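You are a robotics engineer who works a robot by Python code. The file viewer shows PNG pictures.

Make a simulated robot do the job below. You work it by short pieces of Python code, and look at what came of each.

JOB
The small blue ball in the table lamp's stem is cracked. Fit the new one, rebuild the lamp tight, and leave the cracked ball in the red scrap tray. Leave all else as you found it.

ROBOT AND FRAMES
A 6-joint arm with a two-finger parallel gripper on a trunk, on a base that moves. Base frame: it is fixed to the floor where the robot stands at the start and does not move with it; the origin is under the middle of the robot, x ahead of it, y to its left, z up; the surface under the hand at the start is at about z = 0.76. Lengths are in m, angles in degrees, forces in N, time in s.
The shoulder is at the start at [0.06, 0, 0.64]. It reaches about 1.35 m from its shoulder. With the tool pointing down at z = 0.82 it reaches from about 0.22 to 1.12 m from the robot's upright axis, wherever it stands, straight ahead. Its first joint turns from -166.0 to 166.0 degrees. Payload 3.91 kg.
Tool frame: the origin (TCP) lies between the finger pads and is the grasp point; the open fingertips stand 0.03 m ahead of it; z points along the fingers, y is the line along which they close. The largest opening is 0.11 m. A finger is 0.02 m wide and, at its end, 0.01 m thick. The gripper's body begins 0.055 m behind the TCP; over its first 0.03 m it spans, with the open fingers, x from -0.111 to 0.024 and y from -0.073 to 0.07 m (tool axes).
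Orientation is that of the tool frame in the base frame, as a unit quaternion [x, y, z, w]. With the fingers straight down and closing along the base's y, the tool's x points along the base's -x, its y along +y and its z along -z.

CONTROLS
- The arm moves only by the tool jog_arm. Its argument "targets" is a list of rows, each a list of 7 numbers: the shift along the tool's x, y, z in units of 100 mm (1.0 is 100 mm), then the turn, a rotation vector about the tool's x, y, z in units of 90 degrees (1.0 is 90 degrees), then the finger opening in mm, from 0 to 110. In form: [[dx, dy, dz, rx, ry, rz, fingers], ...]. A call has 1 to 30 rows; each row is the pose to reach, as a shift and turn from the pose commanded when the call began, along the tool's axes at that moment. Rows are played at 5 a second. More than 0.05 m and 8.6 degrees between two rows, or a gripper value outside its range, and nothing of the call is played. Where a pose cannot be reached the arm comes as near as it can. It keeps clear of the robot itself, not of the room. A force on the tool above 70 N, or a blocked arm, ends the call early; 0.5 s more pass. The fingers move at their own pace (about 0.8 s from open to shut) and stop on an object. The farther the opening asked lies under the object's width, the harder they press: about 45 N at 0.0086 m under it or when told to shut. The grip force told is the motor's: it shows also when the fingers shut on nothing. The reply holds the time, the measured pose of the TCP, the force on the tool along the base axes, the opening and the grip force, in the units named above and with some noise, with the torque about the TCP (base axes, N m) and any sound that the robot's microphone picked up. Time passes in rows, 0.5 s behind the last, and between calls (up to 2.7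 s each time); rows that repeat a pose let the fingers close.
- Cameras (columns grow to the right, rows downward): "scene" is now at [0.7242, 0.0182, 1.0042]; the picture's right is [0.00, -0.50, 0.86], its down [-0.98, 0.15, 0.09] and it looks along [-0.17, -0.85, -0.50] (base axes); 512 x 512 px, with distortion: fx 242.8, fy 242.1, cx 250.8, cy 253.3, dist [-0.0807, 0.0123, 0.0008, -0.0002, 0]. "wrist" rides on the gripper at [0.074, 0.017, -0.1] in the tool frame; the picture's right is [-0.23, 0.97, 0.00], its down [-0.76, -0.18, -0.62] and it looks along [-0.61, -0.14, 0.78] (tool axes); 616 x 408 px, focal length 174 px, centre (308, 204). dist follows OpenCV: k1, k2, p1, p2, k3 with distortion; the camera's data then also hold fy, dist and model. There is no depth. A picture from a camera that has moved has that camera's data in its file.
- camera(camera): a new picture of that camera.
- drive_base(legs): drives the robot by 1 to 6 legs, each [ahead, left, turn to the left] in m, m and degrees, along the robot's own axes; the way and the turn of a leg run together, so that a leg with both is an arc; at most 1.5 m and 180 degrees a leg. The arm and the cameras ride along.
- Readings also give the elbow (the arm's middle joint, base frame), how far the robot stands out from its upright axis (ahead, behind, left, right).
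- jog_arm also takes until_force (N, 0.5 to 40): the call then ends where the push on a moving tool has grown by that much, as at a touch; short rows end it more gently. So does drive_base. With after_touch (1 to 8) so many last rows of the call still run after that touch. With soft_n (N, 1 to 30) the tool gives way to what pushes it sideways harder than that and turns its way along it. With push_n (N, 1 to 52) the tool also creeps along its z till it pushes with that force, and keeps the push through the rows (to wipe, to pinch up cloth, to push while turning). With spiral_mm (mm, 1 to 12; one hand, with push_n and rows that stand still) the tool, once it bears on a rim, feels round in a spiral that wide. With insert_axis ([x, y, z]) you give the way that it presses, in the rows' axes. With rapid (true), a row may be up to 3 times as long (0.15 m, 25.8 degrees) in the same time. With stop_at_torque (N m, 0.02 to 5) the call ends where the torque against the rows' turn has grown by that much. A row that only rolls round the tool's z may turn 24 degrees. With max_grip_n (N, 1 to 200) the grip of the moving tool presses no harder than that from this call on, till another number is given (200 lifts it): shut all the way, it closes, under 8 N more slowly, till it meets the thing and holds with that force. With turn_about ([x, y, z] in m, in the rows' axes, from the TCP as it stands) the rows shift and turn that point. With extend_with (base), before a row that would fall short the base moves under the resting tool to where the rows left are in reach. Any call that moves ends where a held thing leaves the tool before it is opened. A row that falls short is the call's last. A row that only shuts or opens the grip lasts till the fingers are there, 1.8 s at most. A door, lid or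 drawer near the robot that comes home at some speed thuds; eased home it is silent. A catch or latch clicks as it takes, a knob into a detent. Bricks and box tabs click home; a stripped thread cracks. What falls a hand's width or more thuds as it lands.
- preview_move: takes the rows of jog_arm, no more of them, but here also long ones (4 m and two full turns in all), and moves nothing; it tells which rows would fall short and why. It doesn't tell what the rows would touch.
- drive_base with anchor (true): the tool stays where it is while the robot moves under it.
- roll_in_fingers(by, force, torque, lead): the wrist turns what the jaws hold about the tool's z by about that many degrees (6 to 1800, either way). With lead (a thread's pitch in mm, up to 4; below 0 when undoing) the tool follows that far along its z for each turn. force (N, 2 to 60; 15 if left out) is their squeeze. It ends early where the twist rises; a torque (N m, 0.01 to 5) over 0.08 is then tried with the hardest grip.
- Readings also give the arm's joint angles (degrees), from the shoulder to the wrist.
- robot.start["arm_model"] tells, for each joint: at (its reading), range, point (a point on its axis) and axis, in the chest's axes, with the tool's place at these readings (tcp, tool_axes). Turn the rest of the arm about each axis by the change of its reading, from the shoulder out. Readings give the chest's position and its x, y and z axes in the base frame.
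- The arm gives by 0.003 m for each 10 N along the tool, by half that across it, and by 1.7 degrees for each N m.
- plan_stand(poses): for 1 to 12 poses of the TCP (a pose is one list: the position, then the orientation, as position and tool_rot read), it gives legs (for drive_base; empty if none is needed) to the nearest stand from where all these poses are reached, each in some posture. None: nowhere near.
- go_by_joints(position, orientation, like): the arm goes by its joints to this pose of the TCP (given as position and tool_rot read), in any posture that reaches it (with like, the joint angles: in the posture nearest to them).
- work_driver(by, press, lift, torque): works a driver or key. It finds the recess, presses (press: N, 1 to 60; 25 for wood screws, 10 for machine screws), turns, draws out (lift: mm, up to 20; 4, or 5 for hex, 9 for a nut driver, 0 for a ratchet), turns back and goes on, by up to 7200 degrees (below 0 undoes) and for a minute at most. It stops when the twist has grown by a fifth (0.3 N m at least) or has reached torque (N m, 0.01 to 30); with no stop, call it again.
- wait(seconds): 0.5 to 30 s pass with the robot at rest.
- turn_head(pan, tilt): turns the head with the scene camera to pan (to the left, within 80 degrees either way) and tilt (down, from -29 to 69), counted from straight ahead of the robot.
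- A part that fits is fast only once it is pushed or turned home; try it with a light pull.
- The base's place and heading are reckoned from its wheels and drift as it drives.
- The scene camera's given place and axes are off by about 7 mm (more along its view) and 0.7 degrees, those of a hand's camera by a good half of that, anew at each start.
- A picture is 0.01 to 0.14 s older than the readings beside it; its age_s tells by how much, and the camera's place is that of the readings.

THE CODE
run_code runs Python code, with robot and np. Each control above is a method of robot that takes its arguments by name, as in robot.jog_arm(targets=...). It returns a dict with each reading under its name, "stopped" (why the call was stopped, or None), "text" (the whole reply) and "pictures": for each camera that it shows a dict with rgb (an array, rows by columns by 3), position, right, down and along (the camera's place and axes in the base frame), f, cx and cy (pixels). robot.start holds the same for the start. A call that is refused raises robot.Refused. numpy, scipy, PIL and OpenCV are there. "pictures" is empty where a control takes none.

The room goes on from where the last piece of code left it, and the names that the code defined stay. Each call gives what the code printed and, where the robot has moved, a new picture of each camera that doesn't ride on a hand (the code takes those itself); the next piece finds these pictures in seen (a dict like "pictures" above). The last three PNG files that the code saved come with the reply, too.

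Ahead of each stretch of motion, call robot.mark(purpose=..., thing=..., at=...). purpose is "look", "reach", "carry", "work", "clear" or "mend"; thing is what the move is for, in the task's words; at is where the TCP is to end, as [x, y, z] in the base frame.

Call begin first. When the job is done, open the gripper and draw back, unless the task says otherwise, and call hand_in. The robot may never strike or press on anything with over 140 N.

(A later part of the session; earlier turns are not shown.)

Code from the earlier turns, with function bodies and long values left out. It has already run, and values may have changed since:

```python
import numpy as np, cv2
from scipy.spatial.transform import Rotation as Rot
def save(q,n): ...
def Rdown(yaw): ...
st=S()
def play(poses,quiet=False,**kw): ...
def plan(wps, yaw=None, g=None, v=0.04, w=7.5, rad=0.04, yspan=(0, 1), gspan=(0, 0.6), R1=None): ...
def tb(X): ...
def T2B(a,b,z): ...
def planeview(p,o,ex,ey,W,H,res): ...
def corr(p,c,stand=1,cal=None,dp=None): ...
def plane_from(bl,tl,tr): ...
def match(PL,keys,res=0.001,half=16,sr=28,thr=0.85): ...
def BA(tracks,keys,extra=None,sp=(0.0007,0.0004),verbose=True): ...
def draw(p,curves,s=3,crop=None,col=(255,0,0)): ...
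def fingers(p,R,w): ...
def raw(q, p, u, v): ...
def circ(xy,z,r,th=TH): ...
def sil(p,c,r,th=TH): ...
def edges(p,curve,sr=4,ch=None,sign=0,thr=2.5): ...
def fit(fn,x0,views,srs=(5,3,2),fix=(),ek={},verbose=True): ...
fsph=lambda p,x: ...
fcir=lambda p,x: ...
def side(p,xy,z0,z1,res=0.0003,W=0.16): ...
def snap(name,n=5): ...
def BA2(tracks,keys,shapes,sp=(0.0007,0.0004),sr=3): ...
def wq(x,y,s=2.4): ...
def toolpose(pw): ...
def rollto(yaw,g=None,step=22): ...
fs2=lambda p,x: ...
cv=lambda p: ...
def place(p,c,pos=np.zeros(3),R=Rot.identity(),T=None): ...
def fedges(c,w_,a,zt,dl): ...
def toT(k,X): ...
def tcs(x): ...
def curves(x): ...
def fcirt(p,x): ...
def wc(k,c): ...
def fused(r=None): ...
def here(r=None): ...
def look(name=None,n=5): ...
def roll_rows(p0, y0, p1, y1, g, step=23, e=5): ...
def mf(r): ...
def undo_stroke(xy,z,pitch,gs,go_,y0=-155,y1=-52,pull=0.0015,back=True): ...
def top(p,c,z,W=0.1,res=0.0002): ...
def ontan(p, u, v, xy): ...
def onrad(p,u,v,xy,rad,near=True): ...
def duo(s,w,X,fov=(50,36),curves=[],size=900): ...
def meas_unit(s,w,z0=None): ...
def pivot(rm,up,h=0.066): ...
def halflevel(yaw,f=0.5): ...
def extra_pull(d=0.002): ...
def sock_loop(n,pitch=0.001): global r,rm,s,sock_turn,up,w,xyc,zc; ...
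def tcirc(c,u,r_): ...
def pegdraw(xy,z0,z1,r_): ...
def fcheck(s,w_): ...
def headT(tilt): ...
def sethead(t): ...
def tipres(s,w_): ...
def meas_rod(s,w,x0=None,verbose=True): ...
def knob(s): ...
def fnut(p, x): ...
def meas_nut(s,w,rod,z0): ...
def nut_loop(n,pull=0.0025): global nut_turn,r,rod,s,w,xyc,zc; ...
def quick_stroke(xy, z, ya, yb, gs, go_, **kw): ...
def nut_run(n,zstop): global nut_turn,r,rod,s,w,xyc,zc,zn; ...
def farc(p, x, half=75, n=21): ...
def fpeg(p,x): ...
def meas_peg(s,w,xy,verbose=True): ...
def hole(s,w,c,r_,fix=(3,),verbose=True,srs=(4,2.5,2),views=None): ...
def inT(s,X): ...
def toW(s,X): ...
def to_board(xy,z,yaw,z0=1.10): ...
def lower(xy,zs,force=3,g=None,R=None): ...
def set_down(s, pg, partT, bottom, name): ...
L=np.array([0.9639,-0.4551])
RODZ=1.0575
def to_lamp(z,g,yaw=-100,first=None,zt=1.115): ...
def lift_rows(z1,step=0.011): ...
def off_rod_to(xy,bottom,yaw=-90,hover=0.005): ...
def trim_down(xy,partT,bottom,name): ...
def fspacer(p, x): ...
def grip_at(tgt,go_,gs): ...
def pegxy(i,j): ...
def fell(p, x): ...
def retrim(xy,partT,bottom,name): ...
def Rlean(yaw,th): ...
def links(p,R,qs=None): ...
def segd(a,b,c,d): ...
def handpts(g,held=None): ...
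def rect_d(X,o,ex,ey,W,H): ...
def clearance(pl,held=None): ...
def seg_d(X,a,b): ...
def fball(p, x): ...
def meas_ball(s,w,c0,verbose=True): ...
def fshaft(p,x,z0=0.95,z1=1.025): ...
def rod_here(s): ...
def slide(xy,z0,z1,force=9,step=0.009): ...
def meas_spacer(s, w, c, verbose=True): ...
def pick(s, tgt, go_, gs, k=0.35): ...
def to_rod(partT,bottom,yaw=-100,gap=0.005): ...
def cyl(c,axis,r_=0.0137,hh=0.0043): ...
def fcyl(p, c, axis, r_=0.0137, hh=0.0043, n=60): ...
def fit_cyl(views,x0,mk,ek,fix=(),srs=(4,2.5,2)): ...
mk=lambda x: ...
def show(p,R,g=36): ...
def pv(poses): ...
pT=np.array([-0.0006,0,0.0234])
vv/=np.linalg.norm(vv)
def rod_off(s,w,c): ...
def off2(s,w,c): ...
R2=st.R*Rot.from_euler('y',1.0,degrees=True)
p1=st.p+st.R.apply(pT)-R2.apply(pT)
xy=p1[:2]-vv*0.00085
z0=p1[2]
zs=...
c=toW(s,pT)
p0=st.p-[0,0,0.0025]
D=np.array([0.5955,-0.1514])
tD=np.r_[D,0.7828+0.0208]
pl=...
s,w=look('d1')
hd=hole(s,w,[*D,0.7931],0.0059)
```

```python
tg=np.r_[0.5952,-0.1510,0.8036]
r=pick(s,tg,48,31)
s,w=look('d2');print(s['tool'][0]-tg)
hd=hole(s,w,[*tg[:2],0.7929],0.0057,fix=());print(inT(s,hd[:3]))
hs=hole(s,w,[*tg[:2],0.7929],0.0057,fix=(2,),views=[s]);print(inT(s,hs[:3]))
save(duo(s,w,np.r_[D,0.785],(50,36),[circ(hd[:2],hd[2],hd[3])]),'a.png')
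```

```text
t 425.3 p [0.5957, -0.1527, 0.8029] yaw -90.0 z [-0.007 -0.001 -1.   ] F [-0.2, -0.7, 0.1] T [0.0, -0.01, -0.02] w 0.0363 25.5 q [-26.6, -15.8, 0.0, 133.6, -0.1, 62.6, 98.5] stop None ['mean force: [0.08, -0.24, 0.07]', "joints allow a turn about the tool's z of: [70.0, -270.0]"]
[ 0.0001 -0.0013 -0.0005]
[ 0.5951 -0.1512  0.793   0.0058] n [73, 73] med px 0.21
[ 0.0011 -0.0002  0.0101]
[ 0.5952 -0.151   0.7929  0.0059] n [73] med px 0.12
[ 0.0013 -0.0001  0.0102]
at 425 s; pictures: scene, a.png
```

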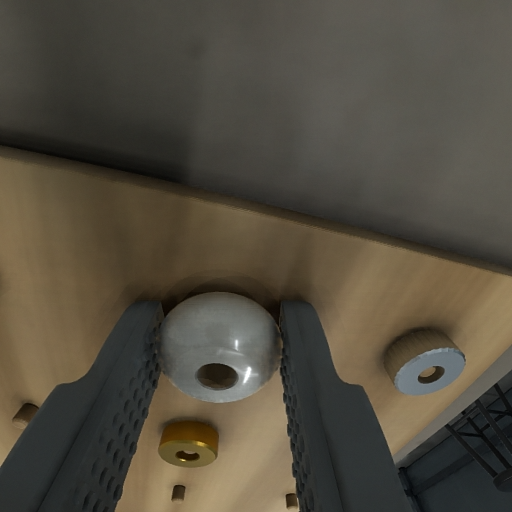

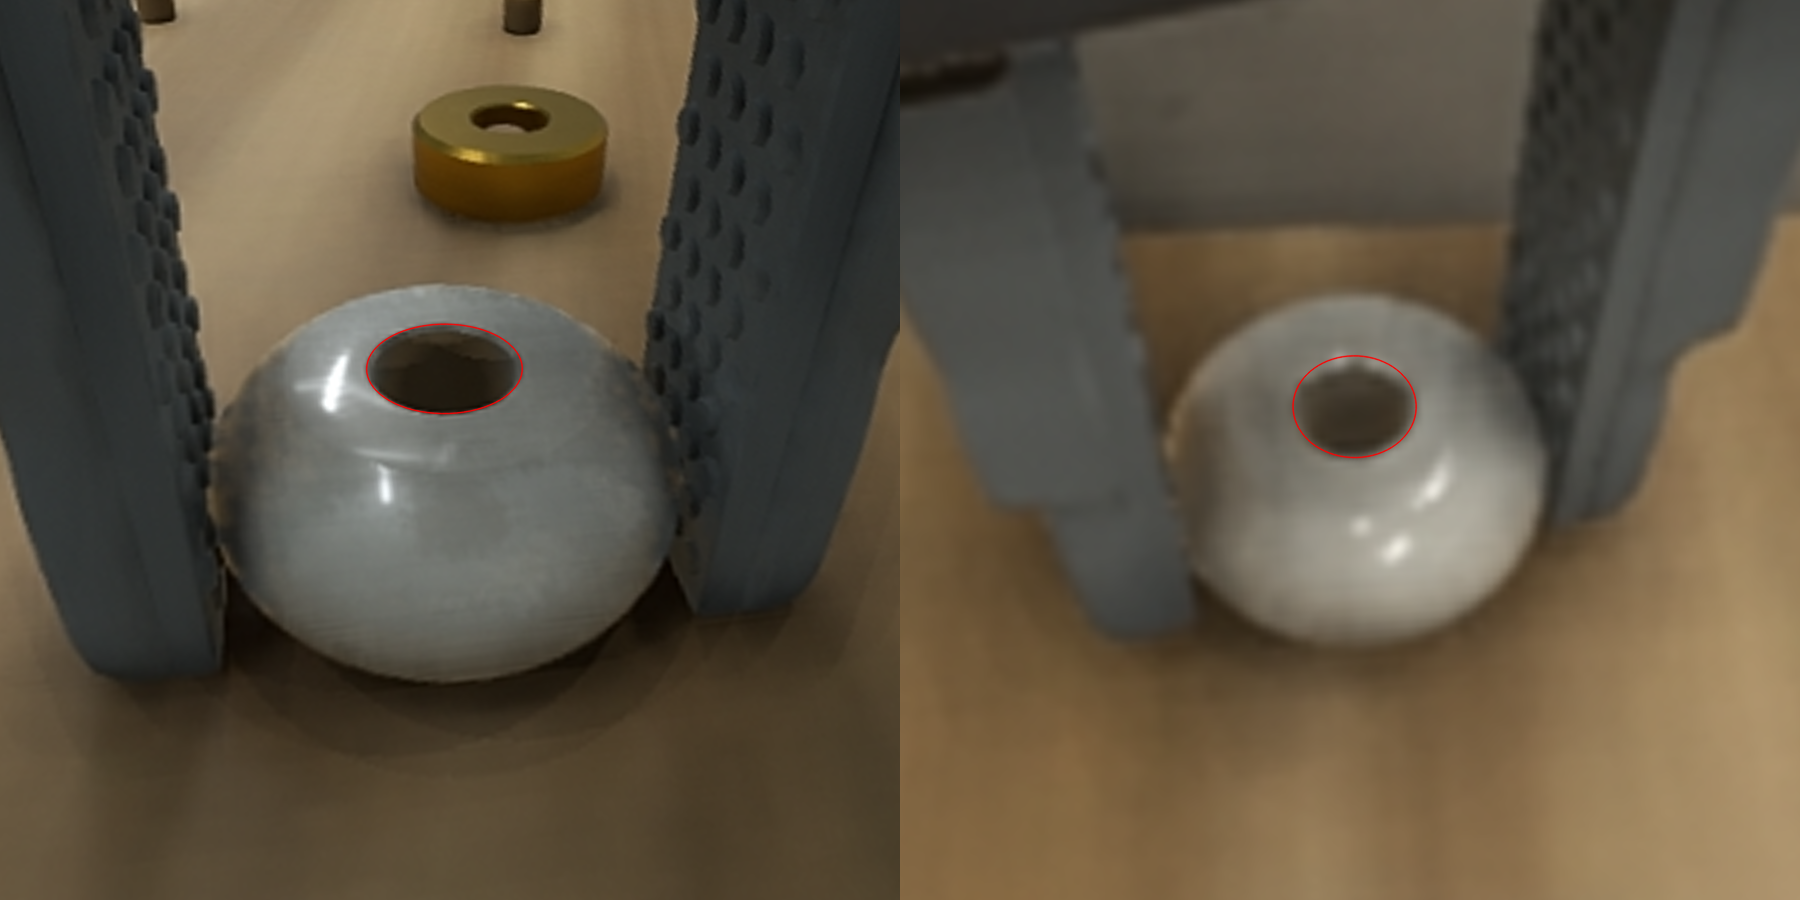

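```python
dT=np.array([0.0012,-0.0002,0.0102]);bot=0.0306
robot.mark(purpose='carry',thing='white disc onto the lamp rod',at=[float(L[0]),float(L[1]),1.014])
st.g=29.5
r=to_rod(dT,bot,gap=0.006)
s,w=look('d3');print(s['tool'][0]-st.p)
def rep(s,w,T,rr=0.0058):
    c=toW(s,T);h=hole(s,w,c,rr,fix=(),verbose=False);rh=rod_here(s)
    v=L-s['position'][:2];v/=np.linalg.norm(v);u=np.array([-v[1],v[0]])
    print('bore in tool',inT(s,h[:3]),'r %.4f'%h[3],'bore-L',np.round((h[:2]-L)*1e3,2),'rod-L',np.round((rh-L)*1e3,2),'z %.4f'%h[2]);return h,rh
h,rh=rep(s,w,dT)
save(duo(s,w,np.r_[L,1.05],(60,40),[circ(h[:2],h[2],h[3]),circ(L,1.0375,0.005),circ(L,0.9834,0.0129)]),'a.png')
```

```text
t 430.4 p [0.9641, -0.4583, 1.0934] yaw -99.9 z [-0.002  0.006 -1.   ] F [0.0, 0.5, -0.3] T [-0.04, 0.01, -0.01] w 0.0362 35.5 q [0.2, 20.7, 0.0, 61.0, 0.2, 98.2, 81.6] stop None ["joints allow a turn about the tool's z of: [90.0, -250.0]"]
[-0.0003 -0.0016 -0.0005]
bore in tool [ 0.0013 -0.0002  0.0106] r 0.0054 bore-L [-0.23 -1.46] rod-L [ 0.55 -0.18] z 1.0830
at 430 s; pictures: scene, a.png
```

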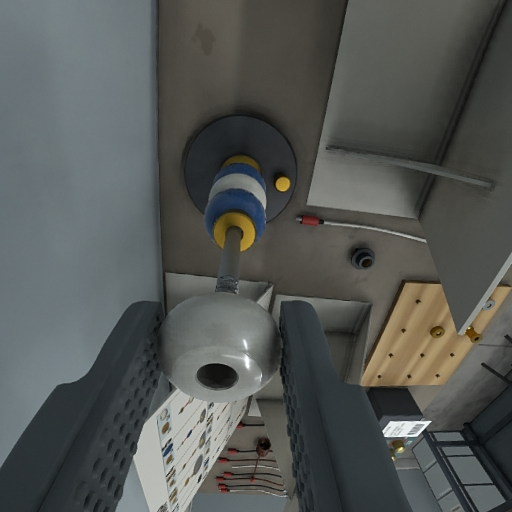

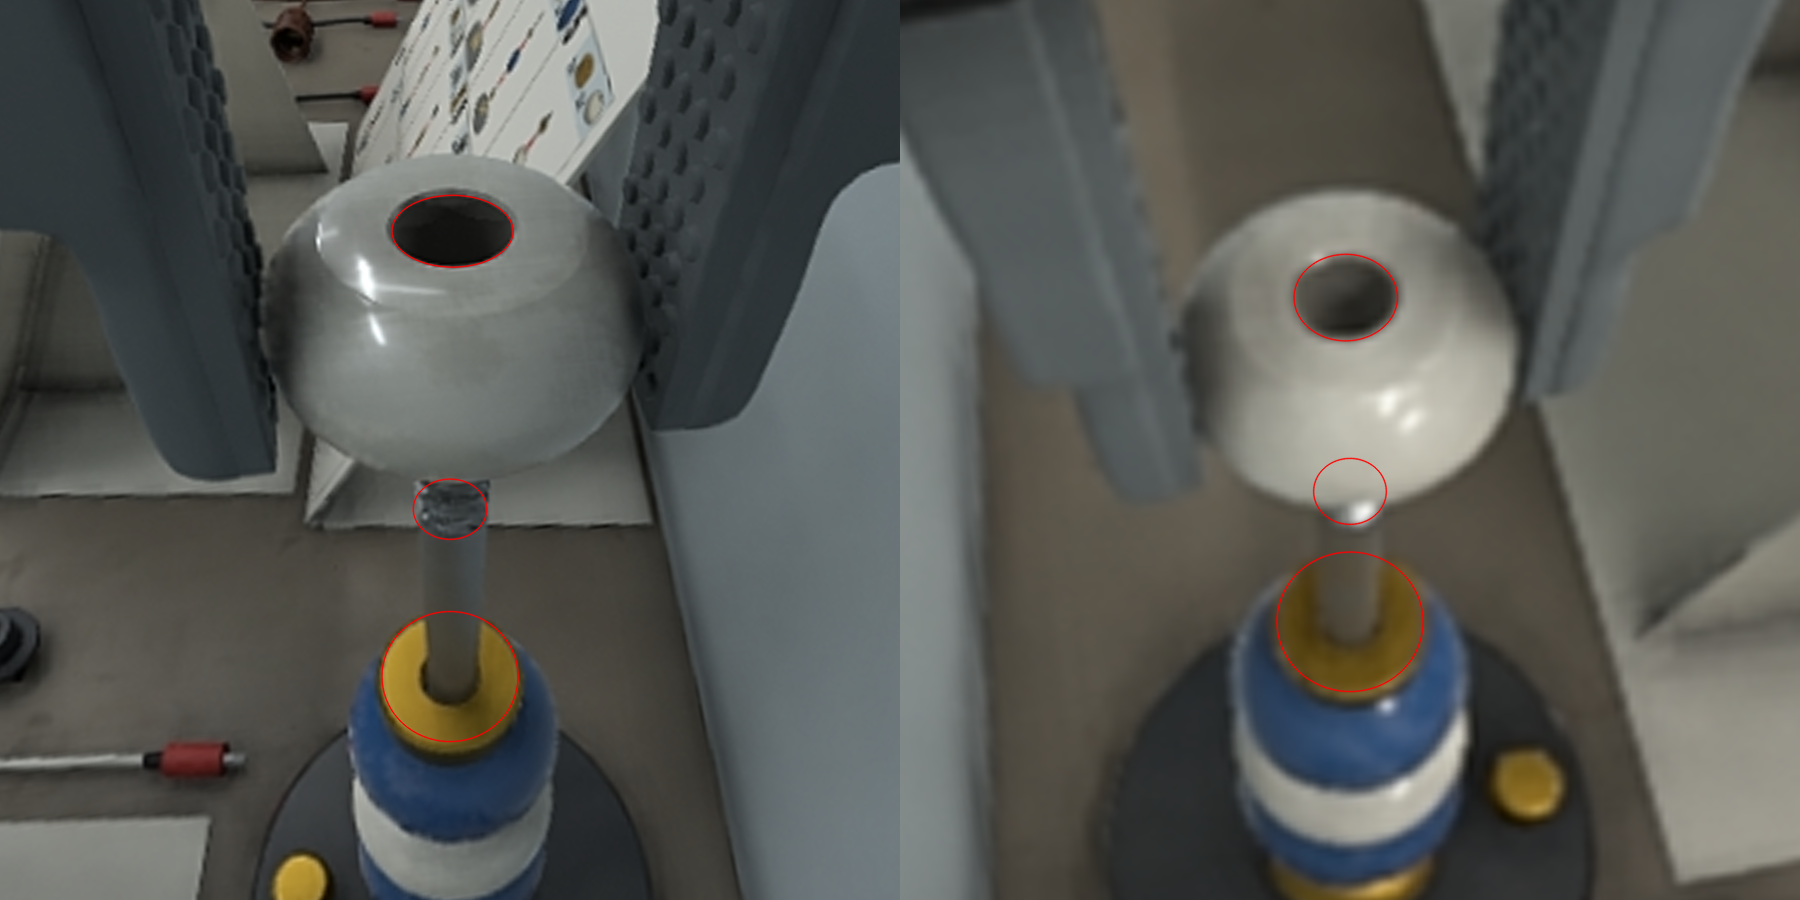

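```python
def trim(h,rod,gain,dz,R=None):
    p=st.p+np.r_[(rod-h[:2])*gain,dz];R=R or st.R
    return play([((st.p+p)/2+np.r_[(rod-h[:2])*gain/2,0],R,st.g),(p,R,st.g),(p,R,st.g)],quiet=True)
r=trim(h,rh,0.65,-0.003)
s,w=look('d4');h,rh=rep(s,w,dT);print(mf(r),s['tool'][0]-st.p)
sp=fit(fcir,[*L,0.9834,0.0131],[s,w],srs=(3,2),ek=dict(ch=np.array([1,0.5,-1.]),sign=-1));print((sp[:2]-L)*1e3)
```

```text
bore in tool [ 0.0012 -0.0002  0.0106] r 0.0054 bore-L [-0.12 -0.16] rod-L [ 0.24 -0.08] z 1.0798
[-0.5  0.5 -1.3] [-0.0007 -0.0011 -0.0007]
[ 0.9635 -0.4552  0.9807  0.0138] n [64, 68] med px 0.20
[-0.3683 -0.1302]
at 431 s; pictures: scene
```

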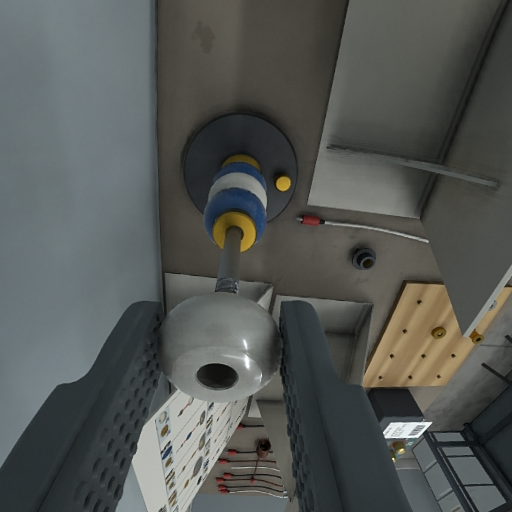

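```python
r=slide(st.p[:2]+(rh-h[:2])*0.8,st.p[2],1.0145,force=8)
s,w=look('d5');h,rh=rep(s,w,dT)
save(duo(s,w,h[:3]-[0,0,0.01],(60,40),[circ(h[:2],h[2],h[3])]),'a.png')
```

```text
t 436.2 p [0.9643, -0.4568, 1.0146] yaw -99.8 z [-0.001  0.002 -1.   ] F [0.9, -1.0, 1.7] T [0.01, -0.03, 0.01] w 0.0362 34.9 q [0.0, 19.4, 0.0, 71.3, 0.0, 89.1, 81.7] stop stopped in row 17: the force on the tool changed by as much as was asked; the commanded pose now lies on the row's line, as far along as the tool got ["joints allow a turn about the tool's z of: [90.0, -250.0]", "stopped in row 17: the force on the tool changed by as much as was asked; the commanded pose now lies on the row's line, as far along as the tool got"]
bore in tool [ 0.0011 -0.0002  0.0101] r 0.0059 bore-L [ 0.38 -0.79] rod-L [ 0.03 -0.01] z 1.0040
at 436 s; pictures: scene, a.png
```

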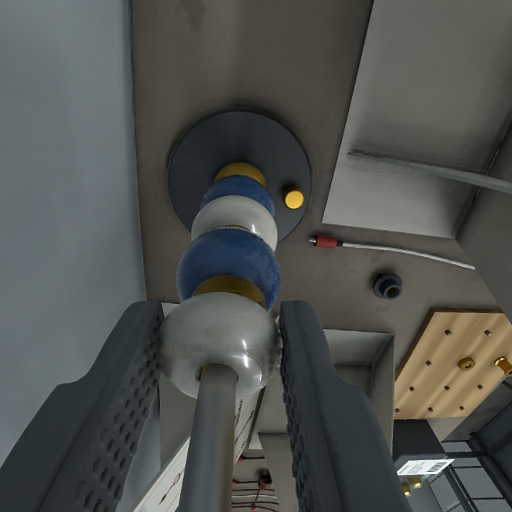

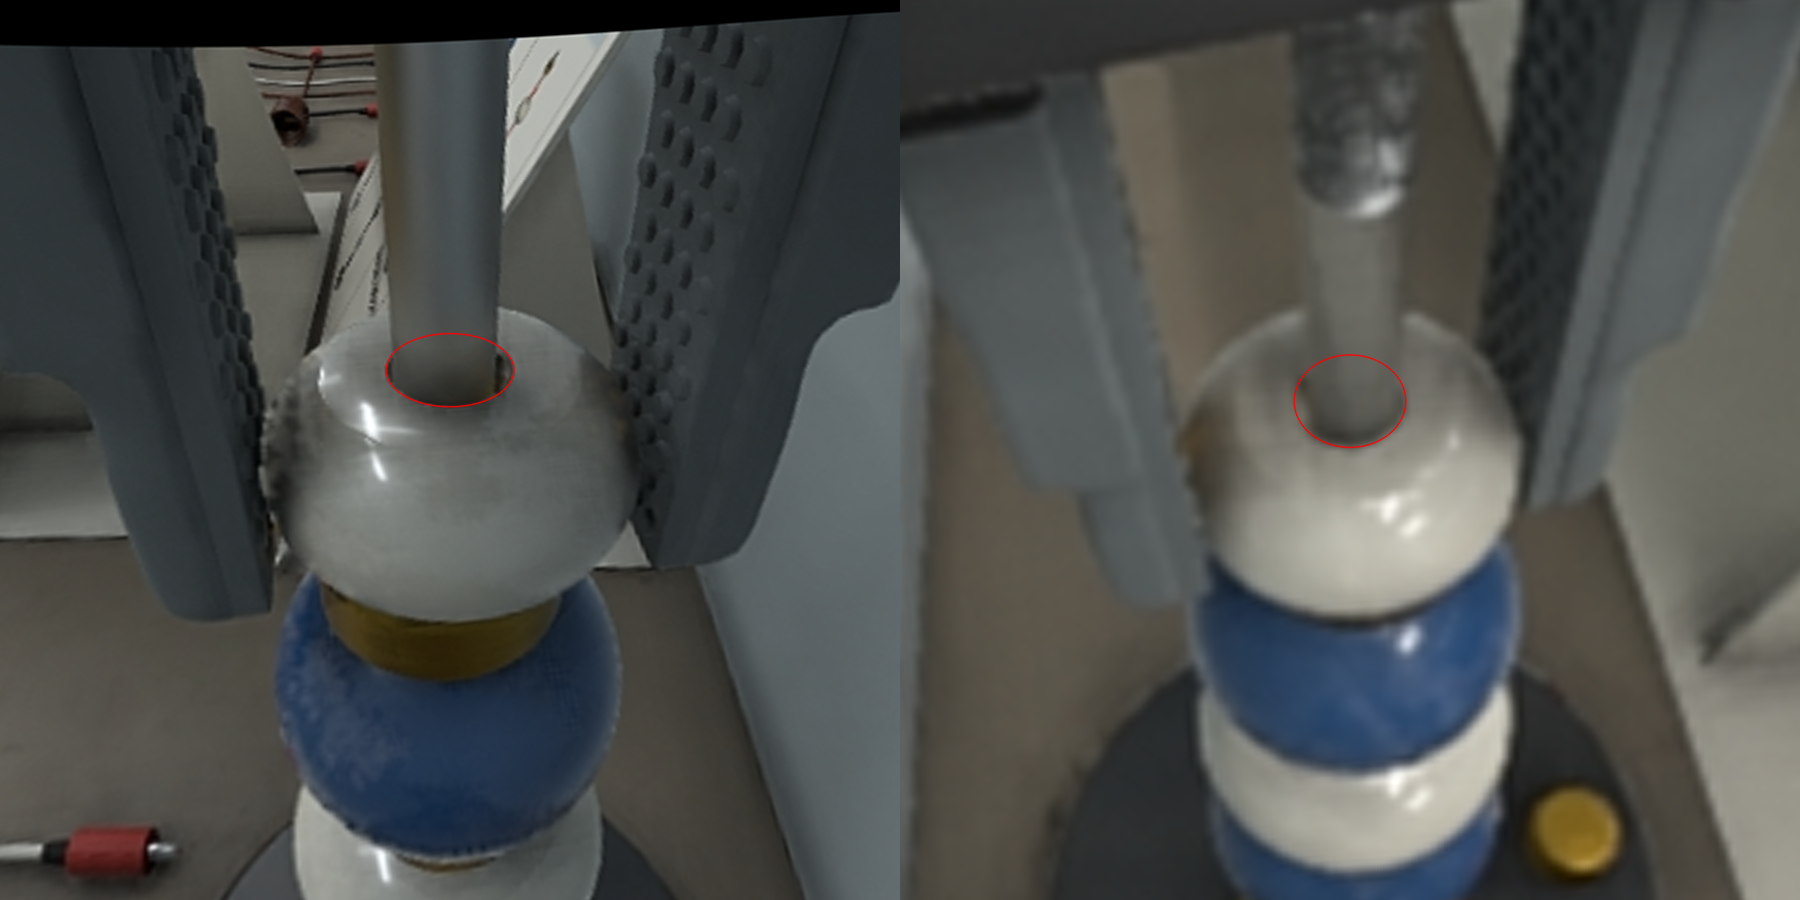

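```python
def from_lamp(tgt,gopen,g2,yaw=-90,hover=0.012,thing=''):
    robot.mark(purpose='clear',thing='lamp stem part just set',at=[float(L[0]),float(L[1]),1.11])
    pre=[(st.p.copy(),st.R,gopen)];st.g=gopen
    pl=pre+plan([np.r_[st.p[:2],1.125],T2B(0.38,-0.05,1.115),np.r_[tgt[:2],0.93],tgt+[0,0,hover+0.006]],yaw=yaw,g=g2,v=0.042,rad=[0.025,0.1,0.06],yspan=(0.2,0.8),gspan=(0.3,0.7))+[(tgt+[0,0,hover+dz],Rdown(yaw),g2) for dz in(0.002,0)]
    t=pv(pl);cl=clearance(pl);assert t.startswith('every') and len(pl)<=30 and min(cl.values())>0.02,(t,len(pl),cl)
    robot.mark(purpose='reach',thing=thing,at=[float(v) for v in tgt])
    return play(pl)
here()
tA=np.r_[0.6141,-0.0772,0.8030]
r=from_lamp(tA,46,37,thing='upper brass spacer of the lamp stem')
s,w=look('a1');print(s['tool'][0]-st.p)
sa,xa=meas_spacer(s,w,[*tA[:2],0.7825]);print(xa)
h=hole(s,w,[*xa[:2],0.7825],0.0059)
save(duo(s,w,np.r_[tA[:2],0.78],(50,36),[circ(h[:2],h[2],h[3]),circ(sa[:2],sa[2],0.0131)]),'a.png')
```

```text
t 441.6 p [0.6151, -0.0753, 0.813] yaw -90.2 z [ 0.001 -0.004 -1.   ] F [-0.9, -0.7, 0.0] T [0.01, -0.02, -0.01] w 0.0374 0.0 q [-36.7, -12.5, 0.0, 129.7, -0.3, 62.6, 108.8] stop None ["joints allow a turn about the tool's z of: [60.0, -280.0]"]
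[ 0.0011  0.0024 -0.0018]
[ 0.6149 -0.0771  0.7821  0.0138] n [39, 39] med px 0.36
[ 0.6148 -0.0771  0.7825  0.0059]
[ 0.6149 -0.0765  0.7818  0.0059] n [73, 73] med px 0.22
at 442 s; pictures: scene, a.png
```

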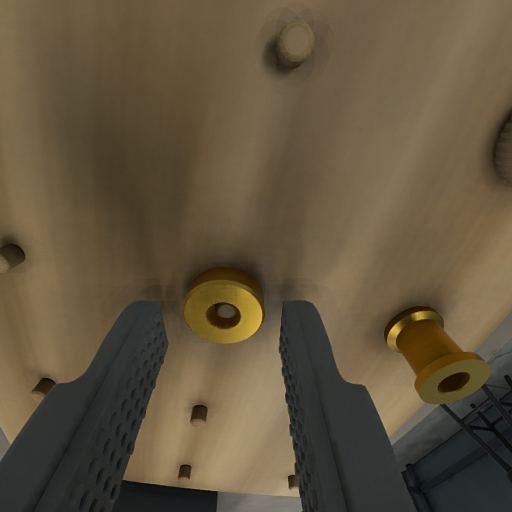

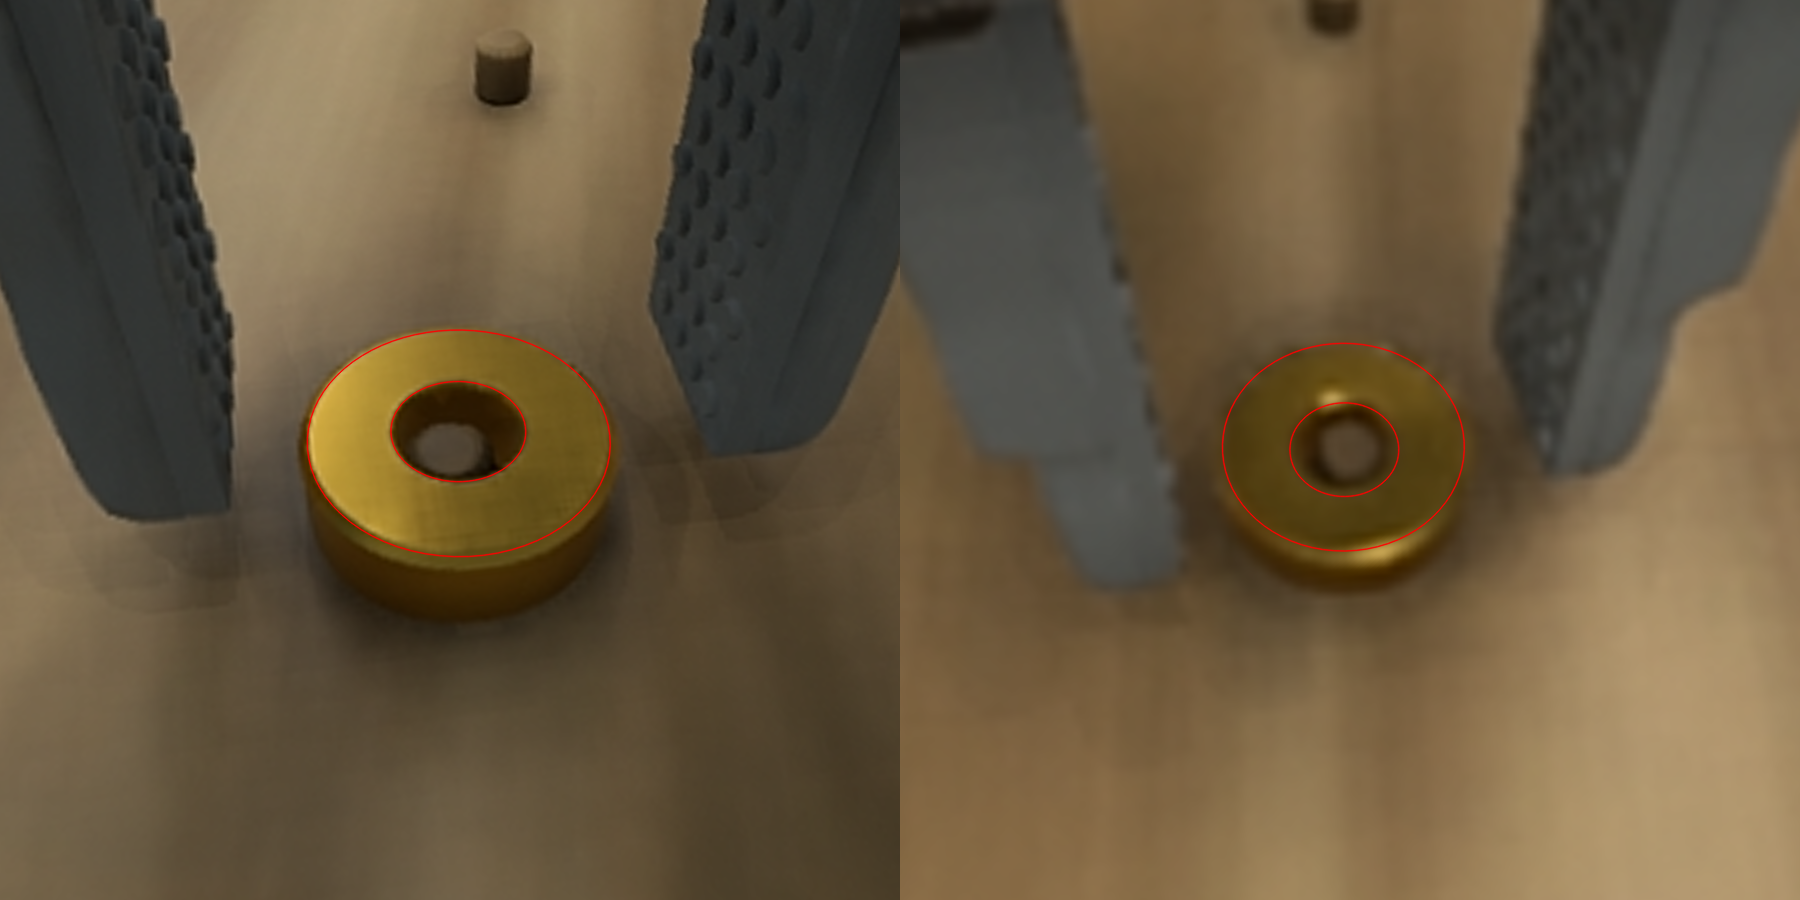

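```python
tg=np.r_[0.6149,-0.0768,0.8026]
r=pick(s,tg,37,19)
s,w=look('a2');print(s['tool'][0]-tg)
h=hole(s,w,[*tg[:2],0.782],0.0059);print(inT(s,h[:3]))
sa,xa=meas_spacer(s,w,[*tg[:2],0.782]);print(inT(s,sa[:3]),inT(s,xa[:3]))
save(duo(s,w,np.r_[tA[:2],0.78],(50,36),[circ(h[:2],h[2],h[3]),circ(sa[:2],sa[2],0.0131)]),'a.png')
```

```text
t 443.1 p [0.6151, -0.0777, 0.8021] yaw -90.2 z [-0.    -0.006 -1.   ] F [-0.4, -0.2, 0.8] T [0.02, 0.01, 0.02] w 0.0268 40.0 q [-36.4, -12.0, 0.0, 130.6, -0.3, 61.4, 108.5] stop None ['mean force: [0.08, 0.1, -0.17]', "joints allow a turn about the tool's z of: [60.0, -280.0]"]
[ 0.0004 -0.0005 -0.0001]
[ 0.6153 -0.0778  0.7829  0.0059] n [73, 73] med px 0.22
[-0.0004 -0.      0.0196]
[ 0.6156 -0.0779  0.7827  0.0138] n [39, 39] med px 0.33
[-0.0005  0.0002  0.0198] [0.0006 0.0001 0.0205]
at 443 s; pictures: scene, a.png
```

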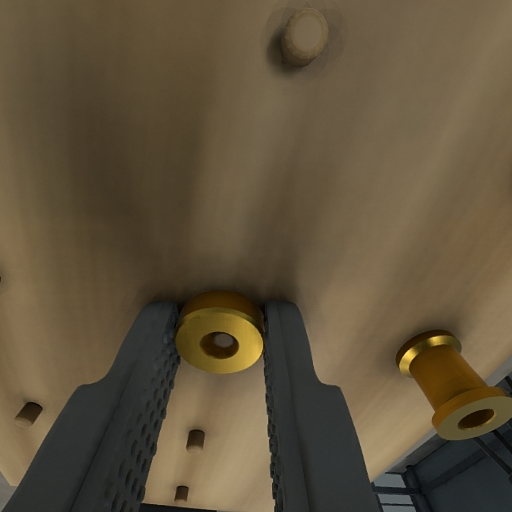

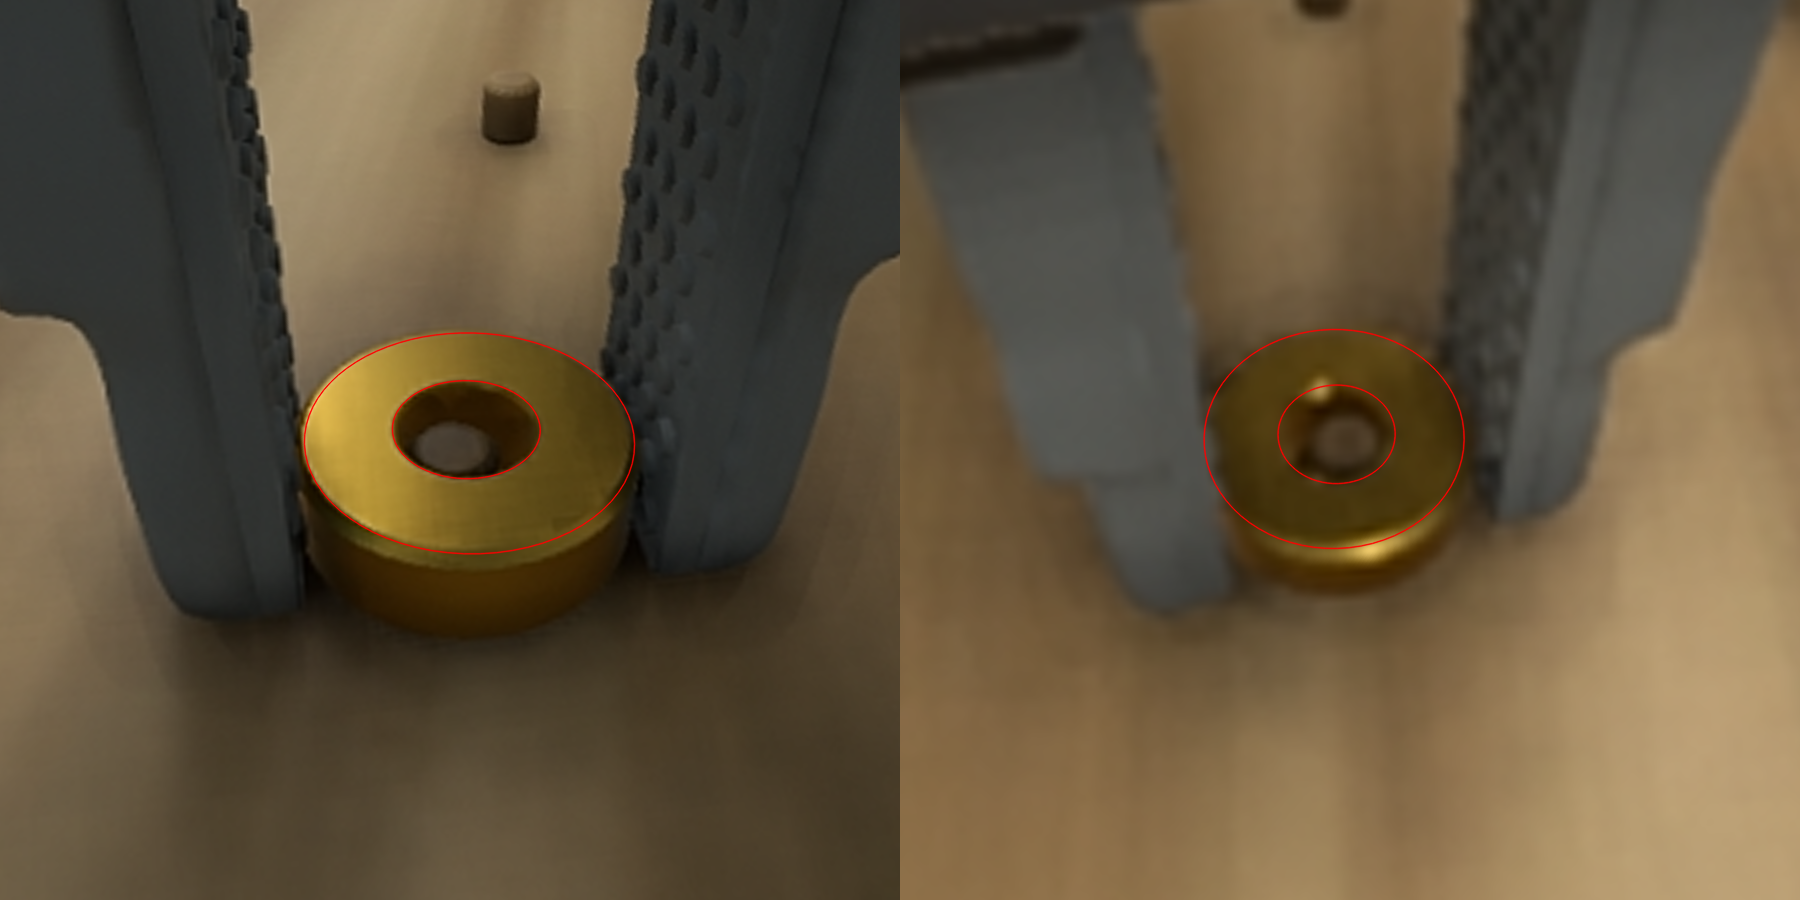

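```python
aT=np.array([-0.0004,0.0,0.0197]);bot=0.0297
robot.mark(purpose='carry',thing='upper brass spacer onto the lamp rod',at=[float(L[0]),float(L[1]),1.0335])
r=to_rod(aT,bot,gap=0.006)
s,w=look('a3');print(s['tool'][0]-st.p)
h,rh=rep(s,w,aT)
save(duo(s,w,np.r_[L,1.05],(60,40),[circ(h[:2],h[2],h[3]),circ(L,1.0375,0.005),circ(L,1.004,0.0059)]),'a.png')
```

```text
t 448.5 p [0.965, -0.4568, 1.0895] yaw -99.7 z [-0.004  0.005 -1.   ] F [-0.5, -0.4, -0.2] T [0.0, -0.02, 0.0] w 0.0268 39.9 q [0.0, 20.8, 0.0, 61.0, 0.2, 98.2, 81.6] stop None ["joints allow a turn about the tool's z of: [90.0, -250.0]"]
[ 0.0014 -0.0019 -0.0027]
bore in tool [0.0014 0.0002 0.0211] r 0.0060 bore-L [ 1.74 -0.07] rod-L [ 0.93 -0.27] z 1.0693
at 448 s; pictures: scene, a.png
```

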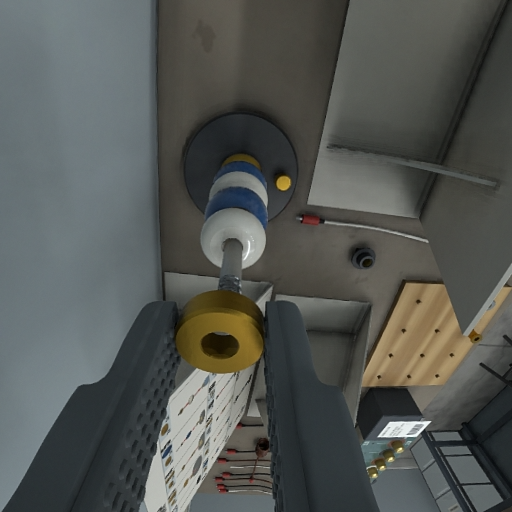

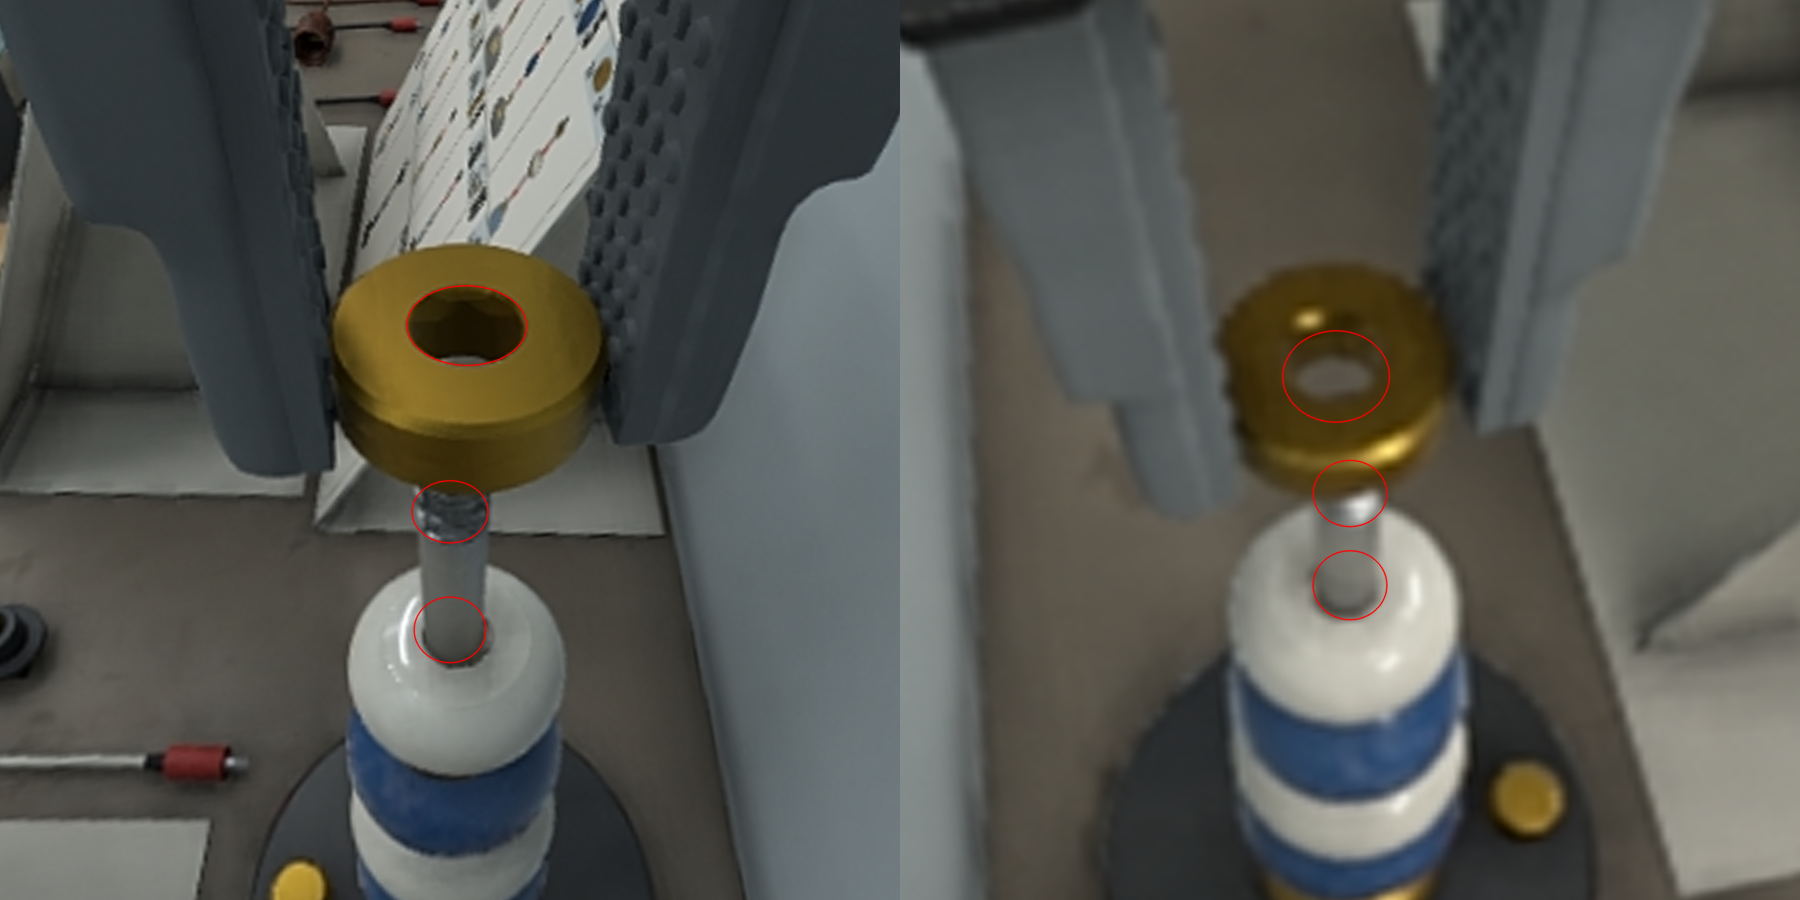

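```python
def rep(s,w,T,rr=0.0059):
    c=toW(s,T);h=hole(s,w,c,rr,fix=(2,3),views=[s],verbose=False);rh=rod_here(s)
    print('bore in tool',inT(s,h[:3]),'bore-L',np.round((h[:2]-L)*1e3,2),'rod-L',np.round((rh-L)*1e3,2),'z %.4f'%h[2]);return h,rh
h,rh=rep(s,w,aT)
r=trim(h,rh,0.65,-0.001)
s,w=look('a4');h,rh=rep(s,w,aT);print(mf(r),s['tool'][0]-st.p)
```

```text
bore in tool [-0.0003 -0.0001  0.0197] bore-L [ 1.23 -1.66] rod-L [ 0.93 -0.27] z 1.0708
bore in tool [-0.0003 -0.0001  0.0197] bore-L [0.84 0.31] rod-L [ 0.66 -0.21] z 1.0705
[ 0.   0.  -0.1] [ 0.0012 -0.0008 -0.002 ]
at 449 s; pictures: scene
```

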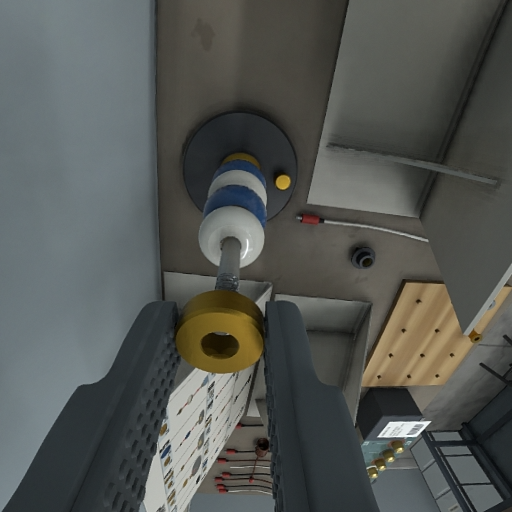

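```python
r=slide(st.p[:2]+[0.0001,-0.0007],st.p[2],1.0345,force=8)
s,w=look('a5');h,rh=rep(s,w,aT)
save(duo(s,w,h[:3]-[0,0,0.01],(60,40),[circ(h[:2],h[2],h[3])]),'a.png')
```

```text
t 453.4 p [0.9633, -0.4551, 1.0321] yaw -99.7 z [ 0.     0.006 -1.   ] F [-0.1, 1.2, 1.0] T [0.01, -0.05, -0.03] w 0.0268 40.2 q [0.0, 19.4, 0.0, 69.3, 0.2, 91.1, 81.6] stop stopped in row 14: the force on the tool changed by as much as was asked; the commanded pose now lies on the row's line, as far along as the tool got ["joints allow a turn about the tool's z of: [90.0, -250.0]", "stopped in row 14: the force on the tool changed by as much as was asked; the commanded pose now lies on the row's line, as far along as the tool got"]
bore in tool [-0.0003 -0.      0.0197] bore-L [-0.49  0.08] rod-L [-0.04  0.02] z 1.0131
at 453 s; pictures: scene, a.png
```

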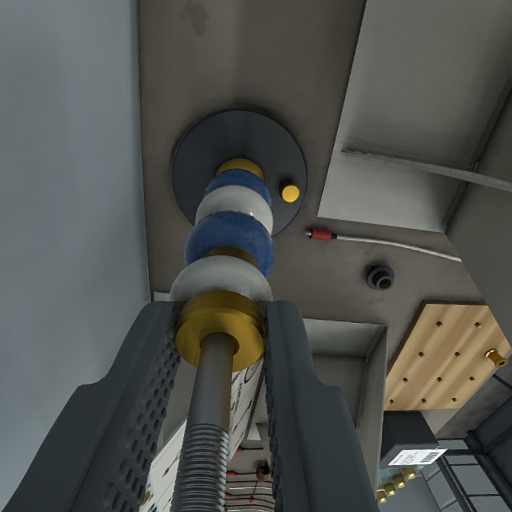

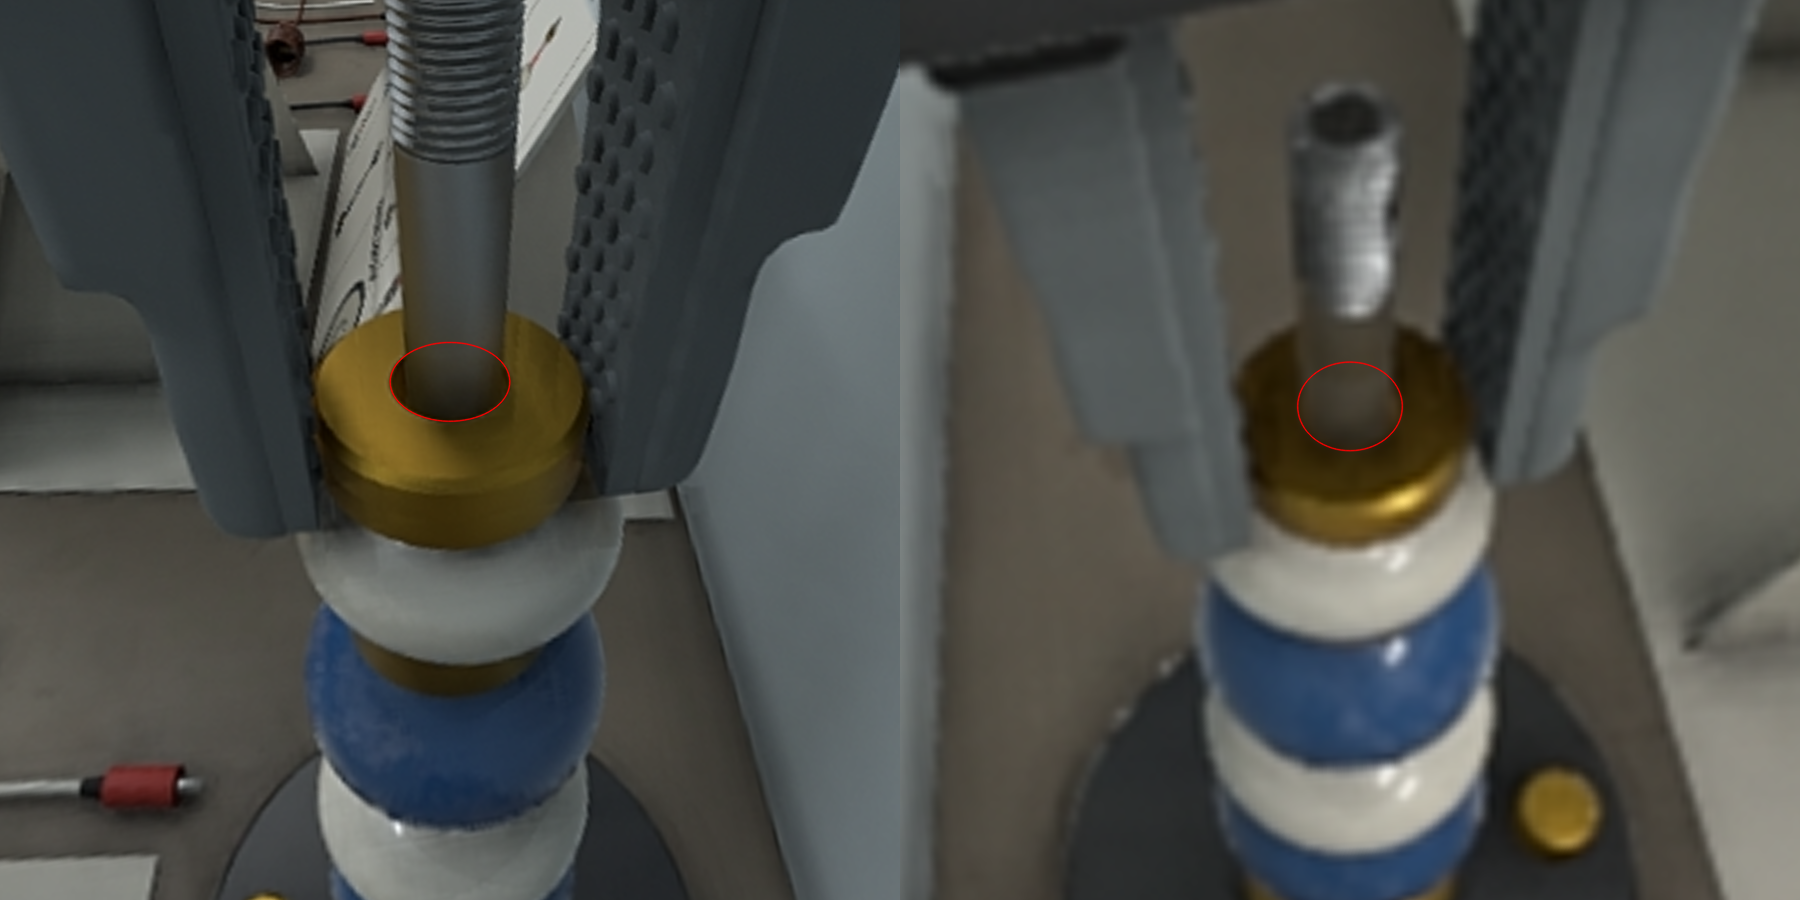

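```python
here()
tN=np.r_[0.5384,-0.0594,0.8030]
r=from_lamp(tN,37,37,hover=0.014,thing='brass neck of the lamp stem')
s,w=look('n1');print(s['tool'][0]-st.p)
h=hole(s,w,[*tN[:2],0.7985],0.0059);hs=hole(s,w,[*tN[:2],0.7985],0.0059,fix=(2,3),views=[s],srs=(8,4,2))
save(duo(s,w,np.r_[tN[:2],0.79],(55,40),[circ(hs[:2],hs[2],hs[3]),circ(hs[:2],hs[2],0.012),circ(hs[:2],0.7725,0.012)]),'a.png')
```

```text
t 459.0 p [0.5414, -0.0559, 0.8173] yaw -90.3 z [-0.003  0.    -1.   ] F [1.2, 0.5, 0.1] T [0.02, 0.0, 0.02] w 0.0366 0.0 q [-43.0, -19.3, 0.0, 134.4, 0.1, 64.9, 115.2] stop None ["joints allow a turn about the tool's z of: [50.0, -280.0]"]
[0.0026 0.0029 0.001 ]
[ 0.5381 -0.0594  0.7981  0.0059] n [73, 73] med px 0.21
[ 0.5381 -0.0597  0.7985  0.0059] n [73] med px 0.24
at 459 s; pictures: scene, a.png
```

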